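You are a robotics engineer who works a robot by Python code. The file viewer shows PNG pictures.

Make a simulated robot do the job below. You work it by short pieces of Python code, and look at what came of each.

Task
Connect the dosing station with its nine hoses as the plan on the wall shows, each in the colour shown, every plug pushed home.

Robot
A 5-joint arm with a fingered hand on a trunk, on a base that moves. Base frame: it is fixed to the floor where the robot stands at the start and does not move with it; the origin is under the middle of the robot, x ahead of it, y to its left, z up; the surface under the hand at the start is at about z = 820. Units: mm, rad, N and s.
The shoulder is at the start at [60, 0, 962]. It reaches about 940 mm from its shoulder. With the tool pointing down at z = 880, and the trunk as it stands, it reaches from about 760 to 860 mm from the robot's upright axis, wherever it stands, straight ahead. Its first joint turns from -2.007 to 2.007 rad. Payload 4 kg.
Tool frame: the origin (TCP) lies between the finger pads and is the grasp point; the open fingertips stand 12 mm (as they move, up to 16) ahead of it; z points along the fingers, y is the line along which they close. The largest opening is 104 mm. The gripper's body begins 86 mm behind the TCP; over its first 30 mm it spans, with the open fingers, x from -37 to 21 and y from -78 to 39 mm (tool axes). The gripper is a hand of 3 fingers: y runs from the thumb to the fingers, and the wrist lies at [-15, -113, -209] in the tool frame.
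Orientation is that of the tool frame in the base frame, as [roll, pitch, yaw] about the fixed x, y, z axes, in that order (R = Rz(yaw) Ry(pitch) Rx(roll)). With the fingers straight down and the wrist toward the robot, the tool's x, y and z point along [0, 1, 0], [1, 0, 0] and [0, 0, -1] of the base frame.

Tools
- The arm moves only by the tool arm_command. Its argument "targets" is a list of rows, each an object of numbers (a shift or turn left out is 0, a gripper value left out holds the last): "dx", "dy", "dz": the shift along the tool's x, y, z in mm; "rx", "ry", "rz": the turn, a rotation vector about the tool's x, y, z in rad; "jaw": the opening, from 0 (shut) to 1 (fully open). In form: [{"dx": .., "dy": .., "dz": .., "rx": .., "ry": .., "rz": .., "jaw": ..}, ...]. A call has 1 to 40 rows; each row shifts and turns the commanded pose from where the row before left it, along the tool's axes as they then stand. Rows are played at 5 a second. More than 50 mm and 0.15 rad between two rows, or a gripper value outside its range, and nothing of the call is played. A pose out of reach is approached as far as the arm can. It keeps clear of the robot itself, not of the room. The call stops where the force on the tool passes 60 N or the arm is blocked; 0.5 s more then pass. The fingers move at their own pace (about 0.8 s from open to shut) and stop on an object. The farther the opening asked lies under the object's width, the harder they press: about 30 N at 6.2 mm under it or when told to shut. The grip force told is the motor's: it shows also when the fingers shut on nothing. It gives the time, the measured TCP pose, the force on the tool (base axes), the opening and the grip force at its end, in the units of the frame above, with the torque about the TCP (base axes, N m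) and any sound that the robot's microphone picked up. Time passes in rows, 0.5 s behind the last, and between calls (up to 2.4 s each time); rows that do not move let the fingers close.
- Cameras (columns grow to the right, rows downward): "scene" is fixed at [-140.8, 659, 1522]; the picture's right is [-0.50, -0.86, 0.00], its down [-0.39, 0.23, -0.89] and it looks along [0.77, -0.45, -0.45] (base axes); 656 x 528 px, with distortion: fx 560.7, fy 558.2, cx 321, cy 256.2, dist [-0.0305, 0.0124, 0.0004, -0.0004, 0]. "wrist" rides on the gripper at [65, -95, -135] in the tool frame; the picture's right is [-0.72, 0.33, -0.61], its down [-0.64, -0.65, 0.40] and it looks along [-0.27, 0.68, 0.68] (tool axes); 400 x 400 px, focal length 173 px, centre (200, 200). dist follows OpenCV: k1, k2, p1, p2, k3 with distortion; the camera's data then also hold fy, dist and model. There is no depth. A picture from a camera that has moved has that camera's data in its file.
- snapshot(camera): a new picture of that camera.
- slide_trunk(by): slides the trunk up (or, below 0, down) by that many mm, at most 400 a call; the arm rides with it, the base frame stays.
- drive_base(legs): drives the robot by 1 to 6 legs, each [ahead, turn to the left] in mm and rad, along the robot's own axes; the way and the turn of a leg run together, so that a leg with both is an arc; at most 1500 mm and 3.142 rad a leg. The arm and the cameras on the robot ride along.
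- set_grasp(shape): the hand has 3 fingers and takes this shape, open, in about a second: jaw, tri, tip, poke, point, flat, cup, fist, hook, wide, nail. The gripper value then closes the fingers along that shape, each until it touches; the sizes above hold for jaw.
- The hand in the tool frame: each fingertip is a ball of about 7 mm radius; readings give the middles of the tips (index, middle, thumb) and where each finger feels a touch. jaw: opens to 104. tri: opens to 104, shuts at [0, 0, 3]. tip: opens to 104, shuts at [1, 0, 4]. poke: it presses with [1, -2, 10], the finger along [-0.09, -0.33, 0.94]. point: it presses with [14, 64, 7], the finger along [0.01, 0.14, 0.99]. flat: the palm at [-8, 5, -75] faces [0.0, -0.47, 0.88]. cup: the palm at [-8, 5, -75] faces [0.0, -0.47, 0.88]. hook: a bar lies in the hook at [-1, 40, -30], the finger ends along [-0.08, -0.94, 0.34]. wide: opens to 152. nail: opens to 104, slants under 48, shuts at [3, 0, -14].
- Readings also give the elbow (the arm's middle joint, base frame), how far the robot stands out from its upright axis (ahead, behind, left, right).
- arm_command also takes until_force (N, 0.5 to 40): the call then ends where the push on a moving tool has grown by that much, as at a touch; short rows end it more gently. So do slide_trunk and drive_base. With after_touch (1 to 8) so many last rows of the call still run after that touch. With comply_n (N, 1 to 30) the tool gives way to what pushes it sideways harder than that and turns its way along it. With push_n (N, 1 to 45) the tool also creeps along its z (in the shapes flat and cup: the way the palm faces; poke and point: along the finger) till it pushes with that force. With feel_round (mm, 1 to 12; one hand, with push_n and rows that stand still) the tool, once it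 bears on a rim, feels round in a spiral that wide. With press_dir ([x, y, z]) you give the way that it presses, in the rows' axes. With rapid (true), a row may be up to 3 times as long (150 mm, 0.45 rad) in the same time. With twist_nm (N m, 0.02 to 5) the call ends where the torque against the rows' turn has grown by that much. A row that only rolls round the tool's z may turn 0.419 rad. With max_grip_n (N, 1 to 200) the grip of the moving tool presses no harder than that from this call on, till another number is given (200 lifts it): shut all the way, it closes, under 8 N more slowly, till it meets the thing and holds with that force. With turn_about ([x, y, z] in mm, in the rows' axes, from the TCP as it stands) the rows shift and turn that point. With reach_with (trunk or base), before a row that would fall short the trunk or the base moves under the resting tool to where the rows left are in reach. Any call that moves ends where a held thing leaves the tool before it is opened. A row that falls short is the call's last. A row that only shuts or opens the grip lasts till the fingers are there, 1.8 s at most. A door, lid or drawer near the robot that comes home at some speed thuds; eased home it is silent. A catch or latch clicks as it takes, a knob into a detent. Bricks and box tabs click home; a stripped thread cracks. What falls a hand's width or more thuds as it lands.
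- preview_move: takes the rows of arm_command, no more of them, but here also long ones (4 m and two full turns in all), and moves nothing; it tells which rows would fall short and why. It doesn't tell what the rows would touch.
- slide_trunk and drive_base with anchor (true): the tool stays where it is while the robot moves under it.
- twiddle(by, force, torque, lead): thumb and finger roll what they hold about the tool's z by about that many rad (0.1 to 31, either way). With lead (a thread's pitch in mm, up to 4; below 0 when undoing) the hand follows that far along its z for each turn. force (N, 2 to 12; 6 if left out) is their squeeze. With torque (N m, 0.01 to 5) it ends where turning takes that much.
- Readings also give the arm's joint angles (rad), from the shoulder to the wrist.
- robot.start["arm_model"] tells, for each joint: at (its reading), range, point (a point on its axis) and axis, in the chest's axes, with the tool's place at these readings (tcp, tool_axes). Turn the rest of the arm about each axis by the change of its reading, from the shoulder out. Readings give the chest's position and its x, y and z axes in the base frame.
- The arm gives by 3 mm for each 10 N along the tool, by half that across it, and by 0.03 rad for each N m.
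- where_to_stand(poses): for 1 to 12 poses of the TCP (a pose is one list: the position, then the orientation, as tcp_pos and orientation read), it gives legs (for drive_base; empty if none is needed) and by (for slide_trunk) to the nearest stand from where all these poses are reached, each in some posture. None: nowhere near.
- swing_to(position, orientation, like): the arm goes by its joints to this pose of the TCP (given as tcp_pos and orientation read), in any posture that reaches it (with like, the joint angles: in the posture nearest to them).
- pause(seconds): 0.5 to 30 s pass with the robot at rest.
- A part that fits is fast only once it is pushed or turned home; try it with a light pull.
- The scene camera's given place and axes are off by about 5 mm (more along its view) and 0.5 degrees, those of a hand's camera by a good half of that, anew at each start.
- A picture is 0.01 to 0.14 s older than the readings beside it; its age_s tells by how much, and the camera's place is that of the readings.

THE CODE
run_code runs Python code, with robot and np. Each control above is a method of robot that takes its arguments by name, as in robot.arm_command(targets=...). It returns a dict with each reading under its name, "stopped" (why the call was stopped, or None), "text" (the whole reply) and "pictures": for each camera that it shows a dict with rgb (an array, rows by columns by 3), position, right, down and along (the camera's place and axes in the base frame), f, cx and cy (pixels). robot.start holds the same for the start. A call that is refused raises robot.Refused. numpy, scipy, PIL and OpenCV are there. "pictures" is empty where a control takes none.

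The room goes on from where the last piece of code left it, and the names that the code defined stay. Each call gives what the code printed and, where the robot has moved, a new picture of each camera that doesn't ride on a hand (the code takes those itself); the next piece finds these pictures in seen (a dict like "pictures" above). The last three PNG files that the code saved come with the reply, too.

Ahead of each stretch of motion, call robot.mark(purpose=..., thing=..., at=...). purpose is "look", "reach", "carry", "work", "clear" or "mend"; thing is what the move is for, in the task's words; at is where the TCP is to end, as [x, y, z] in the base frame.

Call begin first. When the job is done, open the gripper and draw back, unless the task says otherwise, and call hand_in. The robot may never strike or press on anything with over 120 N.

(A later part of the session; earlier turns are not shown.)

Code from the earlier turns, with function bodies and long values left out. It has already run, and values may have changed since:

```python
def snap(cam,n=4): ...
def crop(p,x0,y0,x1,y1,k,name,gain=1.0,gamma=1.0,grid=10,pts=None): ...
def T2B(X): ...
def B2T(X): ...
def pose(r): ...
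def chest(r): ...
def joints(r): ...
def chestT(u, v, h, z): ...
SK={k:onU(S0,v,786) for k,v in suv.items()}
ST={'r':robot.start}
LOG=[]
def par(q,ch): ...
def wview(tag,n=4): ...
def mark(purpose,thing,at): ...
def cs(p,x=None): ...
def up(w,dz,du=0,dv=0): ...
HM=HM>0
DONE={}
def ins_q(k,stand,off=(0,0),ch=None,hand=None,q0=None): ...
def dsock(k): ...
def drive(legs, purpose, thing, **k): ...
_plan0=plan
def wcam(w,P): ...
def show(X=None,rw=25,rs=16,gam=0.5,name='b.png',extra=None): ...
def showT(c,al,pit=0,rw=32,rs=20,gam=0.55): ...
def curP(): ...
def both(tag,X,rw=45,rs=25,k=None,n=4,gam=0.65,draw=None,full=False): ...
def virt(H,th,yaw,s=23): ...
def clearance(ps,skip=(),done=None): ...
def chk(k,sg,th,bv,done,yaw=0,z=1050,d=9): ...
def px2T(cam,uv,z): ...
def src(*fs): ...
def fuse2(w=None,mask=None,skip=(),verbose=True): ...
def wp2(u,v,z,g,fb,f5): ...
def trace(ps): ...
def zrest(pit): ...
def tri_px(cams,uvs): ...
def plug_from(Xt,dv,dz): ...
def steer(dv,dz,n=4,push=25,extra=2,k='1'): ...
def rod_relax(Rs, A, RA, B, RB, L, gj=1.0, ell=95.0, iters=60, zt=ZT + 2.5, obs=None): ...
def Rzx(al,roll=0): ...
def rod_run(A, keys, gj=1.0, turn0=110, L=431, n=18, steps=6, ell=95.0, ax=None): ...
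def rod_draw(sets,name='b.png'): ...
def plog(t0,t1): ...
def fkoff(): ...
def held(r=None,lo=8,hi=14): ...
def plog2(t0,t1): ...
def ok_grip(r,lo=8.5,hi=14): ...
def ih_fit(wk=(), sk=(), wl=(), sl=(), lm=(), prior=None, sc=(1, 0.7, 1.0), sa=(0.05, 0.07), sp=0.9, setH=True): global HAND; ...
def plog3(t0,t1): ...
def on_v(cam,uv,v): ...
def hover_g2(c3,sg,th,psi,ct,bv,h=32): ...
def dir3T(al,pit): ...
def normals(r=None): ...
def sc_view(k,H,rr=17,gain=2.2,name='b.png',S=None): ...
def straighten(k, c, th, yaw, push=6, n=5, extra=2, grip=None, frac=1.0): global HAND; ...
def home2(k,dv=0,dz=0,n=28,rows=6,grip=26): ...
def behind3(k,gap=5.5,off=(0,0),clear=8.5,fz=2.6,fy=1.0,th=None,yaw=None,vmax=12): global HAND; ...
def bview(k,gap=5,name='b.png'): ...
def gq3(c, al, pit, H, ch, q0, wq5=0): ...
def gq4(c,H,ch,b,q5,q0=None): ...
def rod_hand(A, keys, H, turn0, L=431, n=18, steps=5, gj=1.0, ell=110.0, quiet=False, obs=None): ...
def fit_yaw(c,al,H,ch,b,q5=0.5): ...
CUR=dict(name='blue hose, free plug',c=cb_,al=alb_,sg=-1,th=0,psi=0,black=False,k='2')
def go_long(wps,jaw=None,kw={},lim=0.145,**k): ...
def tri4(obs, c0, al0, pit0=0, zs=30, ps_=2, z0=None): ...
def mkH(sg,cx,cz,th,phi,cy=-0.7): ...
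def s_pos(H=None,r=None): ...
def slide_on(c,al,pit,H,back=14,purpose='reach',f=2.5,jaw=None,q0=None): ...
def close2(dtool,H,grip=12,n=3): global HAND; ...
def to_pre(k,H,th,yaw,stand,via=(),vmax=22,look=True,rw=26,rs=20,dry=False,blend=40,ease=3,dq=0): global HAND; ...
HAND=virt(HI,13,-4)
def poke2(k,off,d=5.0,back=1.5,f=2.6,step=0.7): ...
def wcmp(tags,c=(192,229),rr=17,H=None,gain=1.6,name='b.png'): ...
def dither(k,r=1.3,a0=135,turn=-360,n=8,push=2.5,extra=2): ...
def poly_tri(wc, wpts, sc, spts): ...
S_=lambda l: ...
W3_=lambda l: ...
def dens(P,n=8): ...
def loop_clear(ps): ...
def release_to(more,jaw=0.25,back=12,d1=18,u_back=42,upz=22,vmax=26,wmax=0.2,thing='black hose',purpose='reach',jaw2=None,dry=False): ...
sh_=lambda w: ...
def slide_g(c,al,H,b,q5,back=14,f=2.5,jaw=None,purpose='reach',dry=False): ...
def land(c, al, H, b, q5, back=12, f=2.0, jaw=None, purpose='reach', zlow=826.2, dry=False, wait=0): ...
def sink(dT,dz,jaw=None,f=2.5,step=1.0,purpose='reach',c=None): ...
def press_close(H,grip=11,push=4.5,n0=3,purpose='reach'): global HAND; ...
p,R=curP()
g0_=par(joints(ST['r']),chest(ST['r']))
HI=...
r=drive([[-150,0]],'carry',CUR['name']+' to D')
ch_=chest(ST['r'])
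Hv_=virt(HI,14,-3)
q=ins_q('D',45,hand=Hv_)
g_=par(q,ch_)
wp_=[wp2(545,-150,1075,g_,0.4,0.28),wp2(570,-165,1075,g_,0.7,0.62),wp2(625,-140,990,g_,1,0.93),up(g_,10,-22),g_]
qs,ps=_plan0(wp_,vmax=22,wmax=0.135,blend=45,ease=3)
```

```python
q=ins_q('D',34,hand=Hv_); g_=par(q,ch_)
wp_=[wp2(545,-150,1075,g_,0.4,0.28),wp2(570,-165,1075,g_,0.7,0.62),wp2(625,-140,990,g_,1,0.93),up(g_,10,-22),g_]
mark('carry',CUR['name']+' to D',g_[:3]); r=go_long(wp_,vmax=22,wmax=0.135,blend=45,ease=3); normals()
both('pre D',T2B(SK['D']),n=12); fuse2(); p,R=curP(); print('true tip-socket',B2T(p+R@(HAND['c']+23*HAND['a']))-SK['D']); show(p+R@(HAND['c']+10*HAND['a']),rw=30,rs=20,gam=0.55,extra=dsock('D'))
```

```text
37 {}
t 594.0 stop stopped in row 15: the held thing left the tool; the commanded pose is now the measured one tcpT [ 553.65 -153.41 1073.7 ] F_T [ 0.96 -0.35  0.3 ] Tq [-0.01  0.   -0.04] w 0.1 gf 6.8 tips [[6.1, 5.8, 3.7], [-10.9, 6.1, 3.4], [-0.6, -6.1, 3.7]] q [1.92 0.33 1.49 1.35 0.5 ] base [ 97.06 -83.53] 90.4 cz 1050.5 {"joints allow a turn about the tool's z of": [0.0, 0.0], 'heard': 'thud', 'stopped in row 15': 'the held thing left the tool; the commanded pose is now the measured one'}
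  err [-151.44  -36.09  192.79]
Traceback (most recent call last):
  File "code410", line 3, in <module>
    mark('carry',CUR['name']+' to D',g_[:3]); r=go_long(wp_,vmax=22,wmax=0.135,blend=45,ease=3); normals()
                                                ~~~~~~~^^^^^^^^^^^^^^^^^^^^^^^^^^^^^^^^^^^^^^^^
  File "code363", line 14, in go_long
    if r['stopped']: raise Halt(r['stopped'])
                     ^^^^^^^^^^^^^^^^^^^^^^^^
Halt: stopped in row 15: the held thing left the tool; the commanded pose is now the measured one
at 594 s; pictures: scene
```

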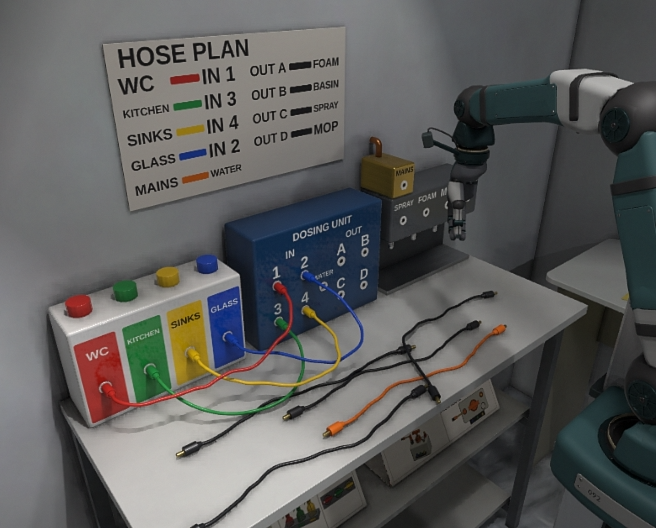

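```python
import collections
print(collections.Counter(l.get('shape') for l in LOG))
prev=None
for l in LOG:
    if l.get('shape')!='jaw' and 'tcp_pos' in l:
        p,R=pose(l); print(l['t'],l['shape'],B2T(p).round(0),l['width'],l['gripper_force'],l['fingertips'],l.get('touch'),B2T(l['force']).round(1),(l['stopped'] or '')[:50],l.get('heard'))
s=snap('scene',12); crop(s,360,270,560,430,8,'a.png',gamma=0.7,grid=20)
w=wview('fell',8); ST['W']=w; ST['S']=s; crop(w,0,0,400,400,3,'b.png',gamma=0.7,grid=50)
```

```text
Counter({'jaw': 201, 'tri': 19, 'tip': 14, 'nail': 2})
77.8 tip [649. 379. 950.] 103.1 0.1 [[0.6, 57.9, 2.8], [-8.5, -4.6, -44.0], [-0.3, -57.4, 1.7]] None [-0.3 -0.1 -0.5]  None
79.3 tip [658. 379. 863.] 23.6 0.1 [[-0.2, 19.2, 5.3], [-9.4, -4.0, -46.8], [-1.0, -22.2, 2.5]] None [0.8 1.  0.2]  None
82.1 tip [647. 381. 836.] 20.5 0.1 [[0.5, 16.7, 3.7], [-9.4, -4.0, -46.8], [0.0, -16.8, 2.6]] None [ 0.5 -0.1  1.1] stopped in row 11: the force on the tool changed b None
84.4 tip [647. 383. 836.] 5.9 30.1 [[0.9, 10.5, 3.6], [-8.0, -3.1, -54.1], [0.0, -13.5, 3.1]] [[1.4, 6.6, 4.7], None, [-0.2, -8.9, 3.5]] [ 0.7 -1.  -0.2]  None
85.6 tip [649. 381. 860.] 0.0 30.2 [[1.2, 5.0, 3.7], [-9.7, -3.9, -48.2], [-1.3, -6.2, 3.5]] None [-0.9 -0.3  0. ] stopped in row 4: the held thing left the tool; th None
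90.1 tip [693. 407. 832.] 0.0 30.4 [[5.2, -14.6, -4.2], [-9.0, 0.1, -56.3], [-5.6, 8.6, -4.2]] None [-0.5 -0.1 -0.1]  None
91.6 tip [649. 383. 888.] 0.0 29.8 [[5.2, -14.6, -4.2], [-9.0, 0.1, -56.3], [-5.6, 8.6, -4.2]] None [0.3 0.1 0.7]  None
92.5 nail [650. 383. 888.] 94.7 0.0 [[0.3, 51.3, 4.8], [-9.2, -3.1, -49.8], [-2.6, -51.3, 4.4]] None [-0.1  0.3 -0.4]  None
94.8 nail [657. 411. 858.] 31.6 15.7 [[2.1, 22.4, -14.3], [-9.4, -4.1, -47.0], [2.2, -24.5, -14.7]] None [-0.1  0.4  0.3]  None
95.7 tip [657. 411. 858.] 90.2 0.0 [[0.4, 58.5, 1.7], [-9.5, -3.1, -47.6], [1.9, -55.6, 2.1]] None [0.  0.8 0. ]  None
97.2 tip [654. 379. 856.] 23.1 0.0 [[0.8, 18.4, 3.5], [-9.3, -4.7, -46.8], [0.4, -22.7, 2.9]] None [0.1 0.1 0.3]  None
99.2 tip [655. 379. 833.] 19.8 0.1 [[0.2, 17.0, 4.4], [-9.3, -4.7, -46.8], [0.9, -18.8, 2.9]] [None, None, [-6.2, -20.8, 12.7]] [-0.3 -0.5  0.9] stopped in row 6: the force on the tool changed by None
100.7 tip [654. 379. 833.] 7.0 10.0 [[0.5, 13.8, 5.0], [-8.9, -1.8, -53.5], [1.2, -12.2, 2.9]] [[-0.4, 10.1, 5.5], None, [-0.1, -6.9, 4.0]] [ 0.1 -1.1  4. ]  None
102.6 tip [653. 376. 868.] 6.4 4.0 [[1.4, 14.3, 4.8], [-8.9, -2.9, -56.8], [0.0, -12.7, 3.8]] [[0.9, 8.3, 5.1], None, [0.2, -6.5, 4.7]] [ 0.1 -0.1 -0.6]  None
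107.5 tip [722. 399. 900.] 7.5 6.7 [[0.0, 12.4, 4.5], [-9.1, -2.7, -57.6], [0.0, -12.7, 3.8]] [[-0.2, 8.9, 5.2], None, [0.2, -6.9, 4.5]] [ 0.9 -1.2 -0.9]  None
111.5 tip [672. 445. 918.] 31.9 0.1 [[0.4, 23.5, 4.3], [-8.2, -4.8, -46.9], [0.6, -23.6, 2.9]] None [0.2 0.1 0.3]  None
112.4 tri [672. 445. 918.] 99.5 0.1 [[9.0, 56.0, 3.0], [-9.0, 53.5, 3.4], [-0.1, -57.7, 1.9]] None [ 0.3  0.5 -0.8]  None
118.5 tri [672. 445. 918.] 103.6 0.1 [[8.5, 59.1, 3.1], [-9.1, 59.0, 3.9], [-0.2, -59.1, 1.9]] None [ 0.   0.2 -0.4]  None
121.1 tri [693. 459. 868.] 29.3 0.0 [[8.2, 20.3, 3.9], [-8.8, 21.0, 4.0], [-0.3, -22.4, 1.9]] None [-0.2  0.6  0.6]  None
123.2 tri [693. 460. 832.] 29.4 0.0 [[8.2, 20.3, 3.9], [-9.2, 20.6, 2.5], [-0.3, -22.4, 1.9]] [None, [-13.1, 19.6, 10.9], None] [0.4 0.  0.9]  None
125.1 tri [692. 460. 833.] 11.6 15.3 [[9.2, 12.2, 3.5], [-9.3, 9.4, 2.0], [-1.2, -12.3, 2.1]] [[9.4, 8.4, 3.7], [-6.5, 8.8, 1.5], [-0.1, -8.3, 2.2]] [-1.4 -0.2  1.3]  None
126.6 tri [693. 461. 864.] 9.9 15.3 [[9.2, 12.2, 3.5], [-7.2, 9.5, 2.4], [-1.2, -12.3, 2.1]] [[7.5, 7.9, 3.4], [-6.2, 6.7, 2.4], [1.0, -6.8, 1.2]] [0.7 0.9 0.1]  None
130.7 tri [723. 405. 895.] 9.9 15.3 [[9.2, 12.2, 3.5], [-7.2, 9.5, 2.4], [-0.6, -10.3, 1.5]] [[7.8, 8.3, 3.2], [-5.5, 6.7, 2.3], [0.0, -7.6, 0.7]] [ 1.2  0.1 -0.4]  None
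132.9 tri [741. 404. 896.] 8.2 15.6 [[9.6, 12.3, 5.1], [-8.8, 9.7, 3.6], [-1.9, -9.3, 2.3]] [[9.1, 7.8, 2.3], [-7.1, 6.6, 0.6], [-0.3, -5.7, 0.4]] [-0.1  0.6 -0.5] stopped in row 9: the force on the tool changed by None
141.4 tri [750. 403. 896.] 0.2 20.6 [[6.7, 1.7, 3.5], [-10.1, 3.0, 2.4], [-0.9, 0.8, 0.7]] [[10.5, 10.0, -16.1], None, None] [-1.   0.9 -0.4] stopped in row 4: it sank and bears again, or is h None
145.9 tri [713. 428. 847.] 0.1 10.1 [[8.4, 1.8, 3.7], [-10.5, 2.9, 2.6], [-0.5, 0.4, 0.9]] [[13.8, 6.5, -21.7], None, None] [0.8 0.3 0.3]  None
148.4 tri [712. 429. 837.] 25.5 0.0 [[9.2, 20.1, 4.3], [-8.0, 20.1, 3.9], [-0.1, -20.4, 3.2]] None [ 0.7 -0.2  0.2]  None
149.9 tri [687. 436. 836.] 25.5 0.1 [[9.2, 20.1, 4.3], [-8.0, 20.1, 3.9], [-0.1, -20.4, 3.2]] None [ 0.4 -0.3  1.2]  None
152.1 tri [710. 457. 833.] 25.6 0.0 [[9.2, 20.1, 4.3], [-8.0, 20.7, 3.6], [-0.1, -20.4, 3.2]] [None, [-12.9, 18.4, 12.2], None] [-1.2 -1.1  3.1]  None
153.6 tri [710. 459. 835.] 9.8 30.2 [[7.7, 11.5, 4.2], [-5.8, 11.6, 3.0], [0.5, -12.8, 1.8]] [[7.5, 7.0, 5.7], [-5.8, 6.7, 4.0], [0.6, -8.7, 3.5]] [ 0.3 -0.5  0.3]  None
155.3 tri [708. 461. 856.] 7.2 30.3 [[8.3, 12.0, 3.8], [-10.9, 9.1, 2.8], [0.8, -13.2, 3.1]] [[9.0, 6.4, 6.2], [-10.2, 5.7, 3.3], [0.0, -10.4, 3.6]] [0.4 0.6 0.2]  None
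156.5 tri [708. 461. 855.] 6.5 29.9 [[8.3, 12.0, 3.8], [-4.4, 10.1, 1.9], [2.1, -14.0, 3.0]] [[8.7, 7.3, 6.0], [-4.7, 6.1, 2.5], [2.1, -9.5, 4.1]] [ 0.3 -0.7 -0.8]  None
157.5 tri [708. 461. 855.] 6.8 30.5 [[8.3, 12.0, 3.8], [-4.4, 10.1, 1.9], [2.1, -14.0, 3.0]] [[9.4, 6.8, 5.3], [-5.0, 6.0, 2.7], [1.5, -10.2, 3.7]] [ 0.6  0.5 -0.5]  None
160.7 tri [726. 398. 900.] 7.5 30.3 [[10.9, 9.6, 3.0], [-6.3, 11.1, 3.2], [1.7, -13.1, 2.8]] [[9.5, 5.6, 5.7], [-6.0, 8.0, 4.3], [1.0, -9.4, 4.6]] [0.3 0.2 0.8]  None
162.2 tri [731. 397. 900.] 0.0 25.0 [[10.5, 5.3, 5.1], [-9.8, -4.1, 0.3], [2.2, 9.9, -3.4]] None [-0.7 -0.1  0.5] stopped in row 5: the held thing left the tool; th None
at 594 s; pictures: a.png, b.png
```

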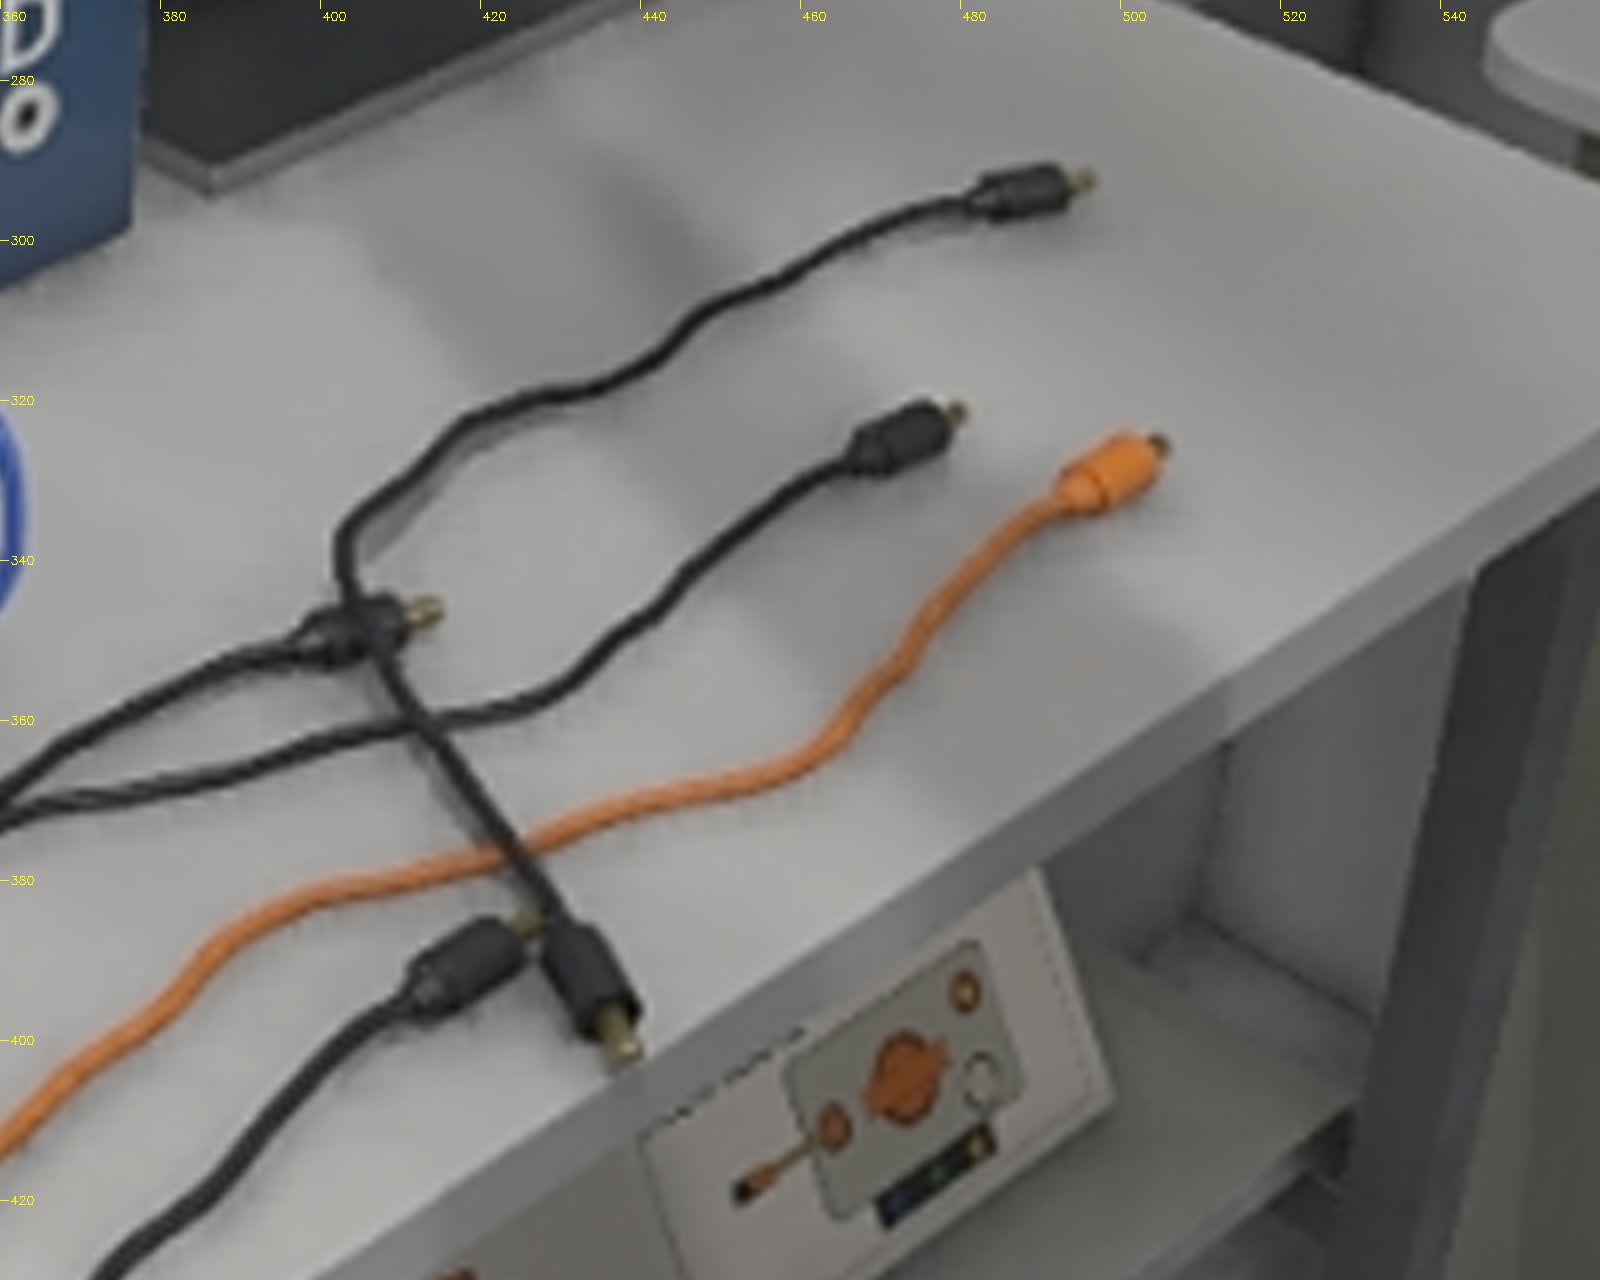

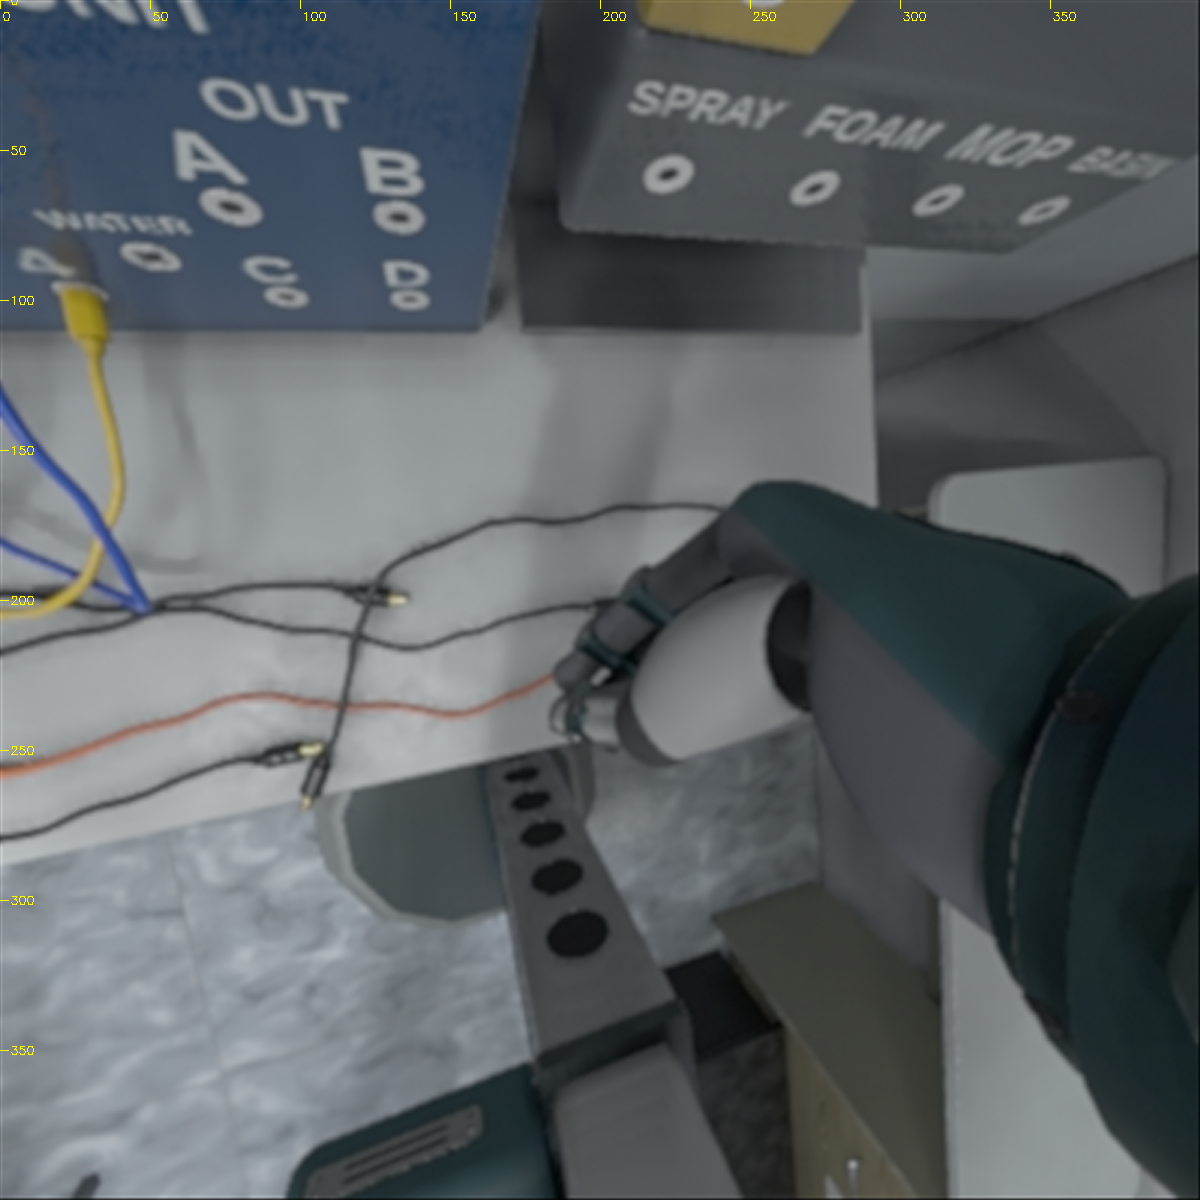

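```python
on=False
for l in LOG:
    if 'tcp_pos' not in l or l.get('shape')!='jaw': continue
    T=l.get('touch'); h=T and sum(t is not None for t in T)>=2 and l['gripper_force']>5 and l['width']>3
    if h or (on and l['width']<3):
        p,R=pose(l); n=[None if t is None else [round(t[0]-f[0],1),round(t[2]-f[2],1)] for t,f in zip(T or [None]*3,l['fingertips'])]
        if not on or not h or B2T(p)[0]<735: print(l['t'],B2T(p).round(0).astype(int).tolist(),'q5',joints(l)[4].round(1),'w',l['width'],'gf',l['gripper_force'],[f[1] for f in l['fingertips']],n,'LOST' if 'left the tool' in (l['stopped'] or '') else '')
    if on and not h: print('--')
    on=bool(h)
```

```text
23.8 [682, 43, 835] q5 -0.4 w 7.4 gf 24.5 [6.0, 13.2, -12.7] [[-1.3, -1.5], [-0.3, 2.7], [1.9, 0.1]] 
26.1 [676, 52, 893] q5 -0.4 w 7.5 gf 24.9 [9.2, 12.7, -11.0] [[-1.1, 1.1], [-0.5, 0.7], [0.3, 1.8]] 
29.8 [706, 243, 896] q5 -1.7 w 7.5 gf 25.1 [9.2, 12.7, -10.9] [[-0.6, 1.8], [-0.5, 2.0], [1.3, 1.4]] 
--
57.3 [651, -147, 835] q5 -0.4 w 9.2 gf 17.6 [10.7, 9.7, -12.9] [[-2.1, -0.3], [1.5, 2.7], [0.3, 2.3]] 
59.0 [650, -147, 923] q5 -0.4 w 7.0 gf 17.3 [10.7, 10.2, -13.0] [[-2.1, 1.6], [0.2, 1.9], [-0.4, 0.7]] 
63.1 [708, 124, 885] q5 -1.6 w 6.3 gf 17.6 [8.7, 10.2, -12.7] [[-2.7, 1.6], [0.2, 0.9], [0.9, 0.6]] 
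65.8 [734, 128, 885] q5 -1.6 w 4.5 gf 21.0 [9.3, 8.4, -13.5] [[-1.3, 2.2], [0.8, 1.2], [0.0, 1.8]] 
67.2 [730, 126, 884] q5 -1.7 w 3.7 gf 17.6 [8.1, 9.3, -13.7] [[-0.7, 0.7], [2.0, 0.8], [0.2, 2.3]] 
68.5 [734, 127, 888] q5 -1.7 w 2.2 gf 21.2 [8.6, 7.4, -13.4] [[-1.0, 1.9], [3.0, 4.3], [-3.3, 1.4]] 
--
170.9 [681, 482, 835] q5 0.3 w 11.0 gf 15.7 [13.5, 14.4, -12.6] [[0.2, -0.6], [-0.3, 1.9], [-0.7, 0.0]] 
172.2 [683, 477, 857] q5 0.3 w 11.0 gf 16.1 [13.9, 14.4, -12.6] [[0.1, 0.3], [0.9, 1.7], [-0.1, 0.7]] 
175.9 [726, 401, 900] q5 1.6 w 11.0 gf 16.1 [14.6, 15.2, -11.2] [[-0.8, 0.7], [2.2, 0.6], [0.2, 0.2]] 
192.0 [727, 401, 900] q5 1.7 w 0.1 gf 4.8 [7.2, 7.0, -11.9] [[1.7, 1.8], None, None] 
--
208.5 [653, 46, 834] q5 -0.4 w 12.6 gf 12.0 [12.5, 12.1, -18.7] [[1.6, 5.0], None, [0.5, 1.3]] 
209.6 [652, 46, 833] q5 -0.4 w 11.4 gf 15.6 [11.8, 11.1, -13.8] [[0.0, -1.1], [-0.4, 0.7], [0.6, 0.7]] 
210.9 [658, 54, 862] q5 -0.5 w 0.2 gf 7.1 [7.3, 4.6, -7.9] [None, None, None] LOST
--
218.4 [652, 49, 833] q5 -0.3 w 12.1 gf 18.0 [13.4, 12.1, -13.6] [[0.6, 0.4], [0.0, 2.0], [-0.1, -0.2]] 
219.8 [651, 53, 857] q5 -0.3 w 11.6 gf 17.8 [13.4, 12.1, -12.5] [[0.0, -0.3], [1.4, 1.3], [-1.1, -0.7]] 
223.3 [719, 125, 883] q5 -1.4 w 11.7 gf 17.6 [13.4, 12.1, -13.5] [[0.3, -0.7], [1.6, 1.3], [-1.6, 0.3]] 
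--
251.7 [715, 45, 832] q5 0.2 w 14.4 gf 18.3 [12.8, 14.1, -12.5] [[-0.4, 0.4], [-0.4, 0.1], [-0.1, 0.3]] 
257.2 [727, 320, 899] q5 2.2 w 13.6 gf 17.9 [13.2, 14.1, -12.5] [[-0.2, -1.1], [0.2, -0.2], [-0.3, 1.1]] 
265.4 [731, 320, 897] q5 2.2 w 13.0 gf 18.6 [13.5, 12.3, -12.9] [[0.2, 0.5], [0.6, -2.2], [0.3, 0.6]] 
268.5 [735, 322, 894] q5 2.3 w 10.8 gf 24.1 [11.4, 13.6, -11.6] [[-1.6, -0.2], [0.8, -3.6], [0.8, -0.7]] 
279.7 [553, 348, 847] q5 0.1 w 10.0 gf 16.6 [13.1, 10.0, -13.9] [[0.0, 1.1], [2.1, -3.2], [0.6, 0.4]] 
--
284.9 [546, 364, 832] q5 0.1 w 11.2 gf 22.0 [12.4, 11.4, -12.7] [[0.7, -1.2], [0.8, -1.0], [-0.2, 0.5]] 
289.2 [710, 320, 908] q5 1.6 w 10.9 gf 22.1 [12.4, 10.4, -13.3] [[1.2, -1.0], [-0.8, -0.5], [-0.7, 0.6]] 
292.2 [731, 324, 897] q5 2.1 w 11.2 gf 22.0 [12.4, 12.5, -13.3] [[-0.4, -1.7], [-0.9, -0.8], [-1.2, 1.0]] 
--
319.1 [670, -48, 835] q5 -0.1 w 6.1 gf 15.5 [8.5, 10.1, -15.4] [[-2.0, 0.0], [0.7, 1.6], [0.2, 1.0]] 
--
322.7 [673, -53, 835] q5 -0.0 w 5.5 gf 17.6 [8.2, 10.9, -16.2] [[0.0, -1.1], [-0.1, 0.9], [0.5, -2.0]] 
324.5 [673, -54, 867] q5 -0.0 w 5.3 gf 18.3 [10.0, 10.9, -15.7] [[0.1, -0.4], [-0.2, 1.0], [-0.5, 0.9]] 
326.2 [674, 48, 864] q5 -0.0 w 5.3 gf 18.1 [10.0, 10.9, -14.5] [[0.0, -0.6], [0.0, 1.5], [0.1, 1.9]] 
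330.4 [719, 56, 882] q5 -1.4 w 5.3 gf 18.1 [10.0, 10.9, -14.5] [[-0.3, -0.2], [0.9, 0.7], [-1.1, 0.5]] 
--
356.4 [667, -1, 833] q5 0.1 w 10.9 gf 19.7 [12.4, 13.1, -12.8] [[1.4, 1.0], [-0.3, 0.7], [0.1, 0.9]] 
357.9 [668, -4, 862] q5 0.1 w 10.5 gf 20.1 [12.4, 13.1, -12.8] [[0.2, 0.8], [-1.4, 1.7], [-0.3, 1.9]] 
361.9 [714, 121, 968] q5 1.4 w 10.9 gf 19.9 [12.4, 12.5, -12.8] [[0.5, 1.2], [0.1, 1.2], [0.0, 0.9]] 
363.9 [734, 120, 968] q5 1.8 w 10.4 gf 19.8 [12.5, 11.5, -12.8] [[0.3, 1.1], [0.3, 0.0], [0.1, 1.2]] 
--
383.1 [688, 220, 833] q5 -0.0 w 14.6 gf 23.0 [14.0, 10.4, -13.7] [[0.1, 0.1], [2.3, -0.6], [0.2, -0.2]] 
385.8 [680, 189, 918] q5 -0.0 w 12.0 gf 16.4 [14.0, 10.4, -11.8] [[-0.5, 1.0], [1.6, -4.0], [0.3, -0.6]] 
389.9 [724, 123, 965] q5 1.6 w 13.6 gf 12.1 [12.7, 8.8, -12.7] [[0.8, -0.5], [1.4, -3.0], [1.5, -1.6]] 
396.7 [684, 200, 838] q5 0.0 w 9.8 gf 6.8 [12.7, 8.2, -13.2] [[-0.2, 1.0], [3.7, -3.9], [1.0, -1.1]] 
--
410.8 [534, 287, 836] q5 -0.3 w 11.2 gf 6.5 [14.1, 13.1, -12.6] [[0.9, 0.5], [0.5, 1.9], [-0.3, 2.3]] 
--
422.0 [534, 287, 833] q5 0.1 w 13.4 gf 12.1 [12.1, 13.3, -13.8] [[0.2, 0.9], [0.9, -0.7], [0.1, 1.2]] 
424.5 [555, 267, 906] q5 0.1 w 12.8 gf 12.1 [12.1, 13.3, -13.8] [[0.6, 0.7], [1.1, 1.0], [-0.3, 1.6]] 
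428.4 [717, 118, 966] q5 1.0 w 9.6 gf 12.3 [13.0, 13.3, -12.9] [[0.3, 1.0], [1.1, 0.5], [-0.2, 1.7]] 
--
462.2 [690, -215, 835] q5 -0.3 w 12.8 gf 12.2 [11.7, 12.5, -13.4] [[0.0, 1.1], [-0.1, 2.8], [-0.3, -0.6]] 
463.6 [687, -212, 862] q5 -0.3 w 11.4 gf 11.3 [11.7, 12.0, -13.4] [[0.2, -0.5], [0.0, 1.6], [0.7, -0.4]] 
465.8 [614, -191, 989] q5 -0.7 w 11.1 gf 11.8 [11.0, 12.0, -13.4] [[0.2, -0.1], [-0.7, 1.2], [0.3, -0.9]] 
468.9 [611, 377, 990] q5 -0.7 w 10.1 gf 12.4 [10.3, 12.0, -13.4] [[-1.0, 0.3], [0.4, 2.9], [0.2, 0.1]] 
470.9 [610, 376, 991] q5 -0.7 w 0.0 gf 4.9 [3.6, 5.7, -7.7] [None, None, None] LOST
--
478.7 [491, 428, 837] q5 -0.6 w 10.6 gf 12.0 [13.2, 11.0, -13.7] [[0.1, 0.2], [1.5, 0.0], [-1.4, 2.7]] 
480.2 [500, 427, 864] q5 -0.6 w 10.6 gf 11.9 [14.0, 11.0, -13.7] [[-0.5, 0.7], [1.0, -1.0], [-0.9, 2.3]] 
485.3 [707, 479, 902] q5 1.5 w 0.1 gf 6.4 [6.7, 3.8, -7.6] [None, None, None] LOST
--
497.7 [556, 450, 837] q5 -0.5 w 9.5 gf 8.1 [12.3, 8.9, -14.9] [[1.7, -1.3], [0.8, -0.4], [0.7, 1.4]] 
500.7 [621, 467, 905] q5 0.5 w 8.3 gf 8.7 [12.3, 9.8, -14.9] [[0.9, 0.0], [1.7, -0.3], [0.1, 1.5]] 
503.5 [727, 479, 895] q5 1.5 w 7.1 gf 10.4 [12.3, 9.2, -14.9] [[0.1, 0.5], [0.8, -1.7], [-0.3, 0.7]] 
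509.8 [721, 473, 897] q5 1.1 w 3.3 gf 9.6 [10.1, 7.8, -14.6] [[-0.9, -0.4], [0.7, -0.7], [-0.5, 0.0]] 
511.3 [731, 475, 898] q5 1.6 w 3.3 gf 9.8 [10.1, 7.8, -14.6] [[-0.5, -1.3], [1.8, -1.8], [-1.0, -0.3]] 
517.1 [744, 474, 898] q5 1.6 w 2.3 gf 15.1 [10.0, 7.8, -14.5] [[-0.9, 0.7], [1.9, -1.9], [0.6, 0.4]] 
--
541.2 [710, 578, 819] q5 -2.7 w 13.6 gf 12.2 [13.0, 12.6, -13.8] [[-0.1, -1.4], [1.1, -0.5], [-0.1, 0.6]] 
544.3 [566, 450, 986] q5 -2.3 w 12.0 gf 12.1 [13.0, 12.6, -14.7] [[1.5, -0.1], [-0.2, 0.0], [-0.2, -0.1]] 
546.8 [570, 56, 986] q5 -2.3 w 11.9 gf 12.4 [13.0, 12.6, -14.6] [[1.6, -0.6], [0.3, -0.2], [-1.0, -0.4]] 
550.5 [727, 59, 968] q5 -1.8 w 11.9 gf 11.8 [13.0, 12.6, -14.6] [[2.1, -0.8], [0.7, -0.2], [-0.9, -0.3]] 
--
576.5 [552, 30, 836] q5 2.9 w 11.7 gf 11.6 [11.5, 11.0, -14.3] [[0.3, -0.5], [0.2, 2.0], [0.1, -0.3]] 
577.8 [547, 31, 866] q5 2.9 w 0.0 gf 5.1 [6.4, 4.0, -7.1] [None, None, None] LOST
--
584.5 [553, 31, 833] q5 2.9 w 16.4 gf 10.6 [12.8, 13.9, -13.0] [[0.8, -1.0], [-0.6, 0.6], [-0.3, 1.0]] 
588.0 [528, 11, 1028] q5 2.0 w 15.3 gf 10.6 [13.2, 13.9, -13.0] [[0.8, 0.4], [-1.0, 1.6], [0.5, 1.8]] 
589.6 [530, -138, 1028] q5 2.0 w 15.3 gf 10.7 [13.2, 13.9, -13.0] [[-0.6, -0.6], [0.0, 2.0], [-0.5, 1.2]] 
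594.0 [554, -153, 1074] q5 0.5 w 0.1 gf 6.8 [5.8, 6.1, -6.1] [None, None, None] LOST
--
at 594 s; pictures: none, as the robot has not moved
```

```python
fuse2(mask=HM); wc_=wcam(ST['W'],curP()); sc_=cs(ST['S'])
S8_=lambda x,y:(360+x/8,270+y/8)
c3r_,al3r_,_=tri4([(sc_,[(23,S8_(1088,181),0.4),(11,S8_(1058,186),0.4),(-11,S8_(995,196),0.5),(-18.5,S8_(975,200),0.7)])],[595,-345,828],-105,zs=0.1,ps_=0.01)
c2r_,al2r_,_=tri4([(sc_,[(23,S8_(958,412),0.4),(11,S8_(932,425),0.4),(-11,S8_(876,449),0.5),(-18.5,S8_(856,458),0.7)])],[560,-242,828],-95,zs=0.1,ps_=0.01)
print(px2T(sc_,[S8_(*p) for p in [(590,975),(625,1045),(500,850),(420,720),(350,600),(350,525),(470,410),(620,375),(760,290),(900,215)]],826).round(0).tolist())
for th in (0,4,8):
    for bv in (-335,):
        chk('BASIN',-1,th,bv,DONE,yaw=-3); chk('MOP',1,th,bv,DONE,yaw=0); chk('B',1,th,-335,DONE,yaw=0)
for b_ in (2.55,2.65,2.75):
    q,e,a,p,ro=fit_yaw(c3r_,al3r_,mkH(-1,-1.7,3.6,4,-3),chestT(98,-335,90.4,1050),b_,q5=0); print(b_,q.round(2),round(p,1),round(ro,1))
```

```text
fuse ['WATER', 'A', 'B', 'C', 'D', 'SPRAY', 'FOAM', 'MOP', 'BASIN', '4'] shift [ 0.22 -0.52 -0.51] res/sg [-0.1  0.2 -0.4 -0.7 -0.1 -0.2  0.2  0.1  0.3 -0.   0.5 -0.  -0.7 -0.  -0.3  0.3  0.2 -0.1  1.6  0.5] vs reading [-0.32 -1.36  0.17] [('4', [1.5, 1.1], 9.2)]
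plug [ 605.18 -382.4   828.4 ] [-110.6   -0.1] +- [0.8 1.1 0.1] [2.9 0.6] [ 0.7 -0.5 -0.4 -0.1 -0.1  0.5 -0.3  0.3 -0.  -0.2]
plug [ 546.22 -244.11  828.4 ] [-95.   -0.1] +- [0.7 0.9 0.1] [2.2 0.6] [ 0.5 -0.2 -0.5 -0.1 -0.1  0.3  0.1  0.1 -0.  -0.1]
[[456.0, -7.0, 826.0], [435.0, 6.0, 826.0], [500.0, -25.0, 826.0], [547.0, -49.0, 826.0], [594.0, -73.0, 826.0], [617.0, -98.0, 826.0], [635.0, -165.0, 826.0], [619.0, -212.0, 826.0], [623.0, -279.0, 826.0], [623.0, -345.0, 826.0]]
BASIN -1 unreach (array([ 1.81,  1.18,  0.21,  1.74, -1.85]), np.float64(10.40528912439595))
MOP 1 [1.81 0.97 0.61 1.57 1.33] roll 37 {'disp': (-8.3, 6)}
B 1 [1.38 0.92 0.82 1.4  1.76] roll 37 {'dos': (-7.3, 11), 'disp': (0.1, 6), 'mains': (17.1, 12)}
BASIN -1 unreach (array([ 1.81,  1.17,  0.21,  1.73, -1.89]), np.float64(1.0581252241028032))
MOP 1 [1.81 0.87 0.79 1.43 1.37] roll 36 {'disp': (-2.9, 6)}
B 1 [1.38 0.85 0.95 1.28 1.81] roll 38 {'dos': (-2.4, 11), 'disp': (1.2, 6), 'mains': (21.8, 12)}
BASIN -1 [ 1.81  0.97  0.61  1.49 -1.93] roll 39 {'disp': (3.3, 1)}
MOP 1 [1.81 0.79 0.92 1.31 1.41] roll 36 {'disp': (1.8, 4)}
B 1 [1.38 0.79 1.06 1.18 1.85] roll 39 {'dos': (2.2, 4), 'disp': (4.3, 6)}
2.55 [ 1.82  0.51  2.08 -0.04  0.08] -6.2 3.2
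2.65 [1.82 0.53 2.   0.12 0.07] -5.2 8.9
2.75 [1.82 0.56 1.91 0.28 0.06] -4.3 14.6
at 594 s; pictures: none, as the robot has not moved
```

```python
crop(ST['W'],80,140,400,400,5,'a.png',gamma=0.55,grid=20)
crop(ST['S'],480,200,656,528,4,'b.png',gamma=0.55,grid=20)
print(px2T(wc_,[(105,272),(140,306),(197,262),(222,323),(246,318),(238,305),(272,295),(262,345)],0).round(0).tolist())
```

```text
[[55.0, 242.0, 0.0], [-258.0, 64.0, 0.0], [-37.0, -392.0, 0.0], [-624.0, -544.0, 0.0], [-660.0, -772.0, 0.0], [-512.0, -706.0, 0.0], [-529.0, -1055.0, 0.0], [-991.0, -912.0, 0.0]]
at 594 s; pictures: a.png, b.png
```

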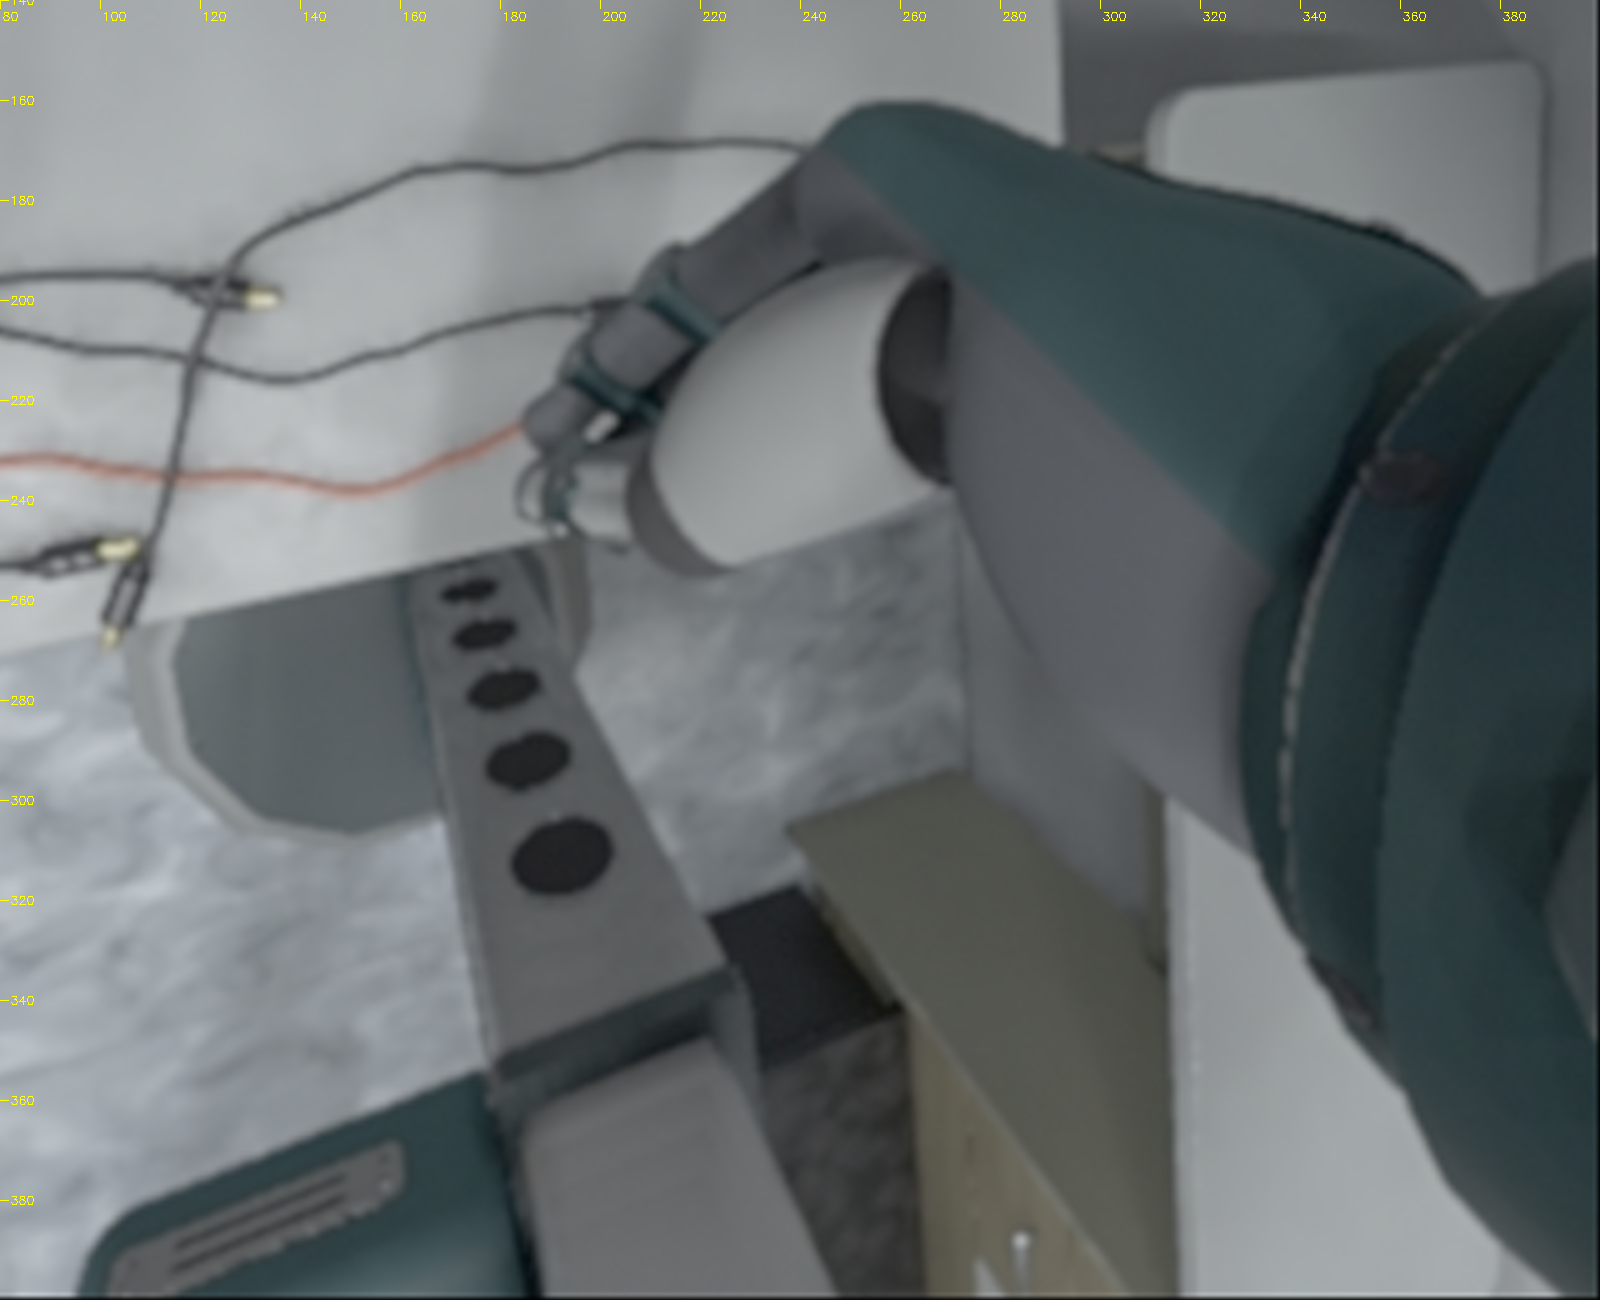

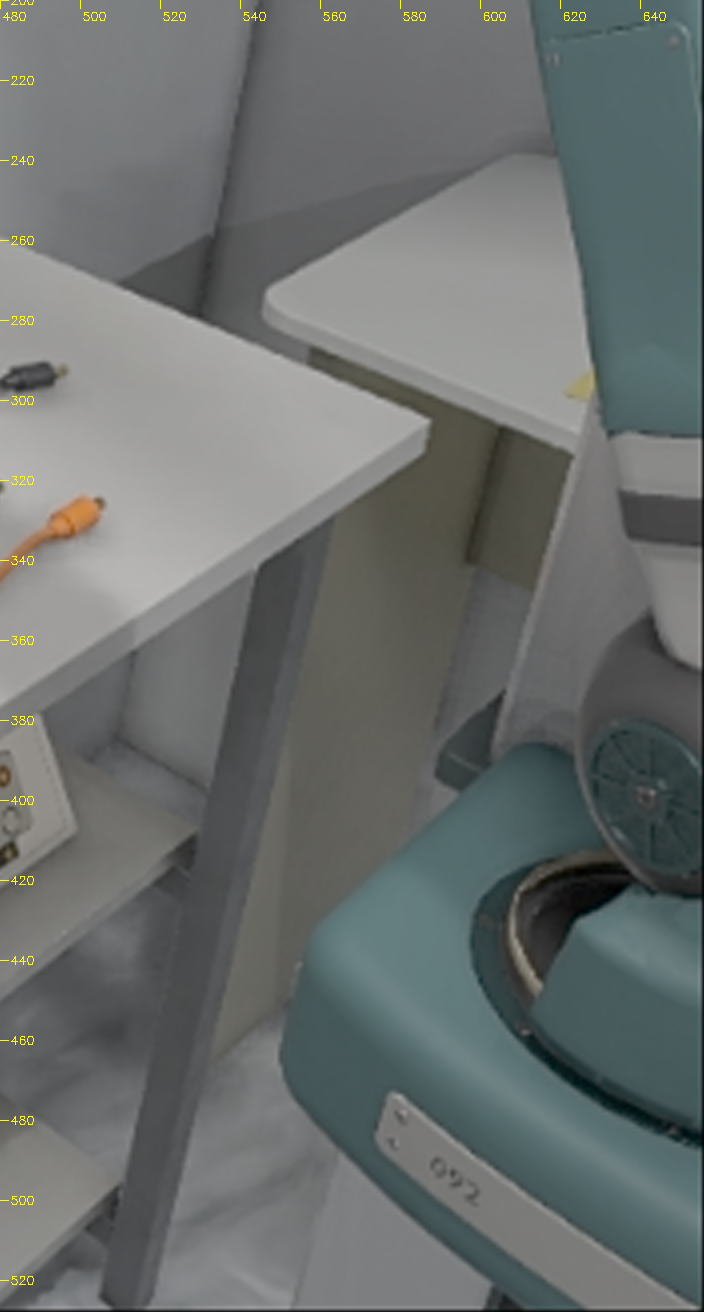

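```python
CUR.update(name='black hose for BASIN, right plug',c=c3r_,al=al3r_,sg=-1,k='BASIN')
r=drive([[-242,0]],'reach',CUR['name'])
ch_=chest(ST['r']); Hg_=mkH(-1,-1.0,3.6,5,-3)
q,e,a,p,ro=fit_yaw(c3r_,-97,Hg_,ch_,2.52,q5=-0.2); print(q.round(2),p,ro); g_=par(q,ch_); gh_=up(g_,34,-3)
wp_=[up(gh_,50,-12),gh_]
mark('reach',CUR['name'],gh_[:3]); r=go_long(wp_,jaw=0.27,vmax=26,wmax=0.12,blend=40,ease=3,kw=dict(max_grip_n=19))
both('hover',T2B(c3r_),n=10); fuse2(mask=HM); showT(c3r_,al3r_,0)
```

```text
t 595.9 stop None tcpT [ 556.96 -388.28 1074.1 ] F_T [-0.58  0.19  0.2 ] Tq [-0.03 -0.03  0.04] w 0.1 gf 10.6 tips [[7.2, 3.9, 4.6], [-11.0, 3.4, 2.9], [0.0, -2.5, 2.0]] q [1.92 0.33 1.49 1.35 0.5 ] base [ 105.83 -320.36] 90.7 cz 1049.9 {}
planned [ 103.97 -327.36   90.53 1050.5 ] got [ 103.74 -321.46   90.9  1049.9 ]
[ 1.83  0.5   2.1  -0.08 -0.22] 2.4558636125050346 2.033248173728941
13 {}
t 598.9 stop None tcpT [ 602.87 -381.93  866.2 ] F_T [-0.89 -1.18  0.3 ] Tq [-0.    0.04 -0.02] w 28.3 gf 0.1 tips [[6.4, 21.3, 4.3], [-10.9, 21.2, 4.5], [-0.3, -22.4, 3.8]] q [ 1.84  0.41  2.11  0.   -0.22] base [ 105.87 -320.16] 90.7 cz 1049.7 {"joints allow a turn about the tool's z of": [0.0, 0.0]}
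  err [-0.24 -0.92  0.38]
fuse ['MOP', 'BASIN'] shift [0.64 0.81 0.34] res/sg [ 0.4  0.1 -0.5 -0.8] vs reading [0.37 0.35 0.81] []
at 599 s; pictures: scene, b.png
```

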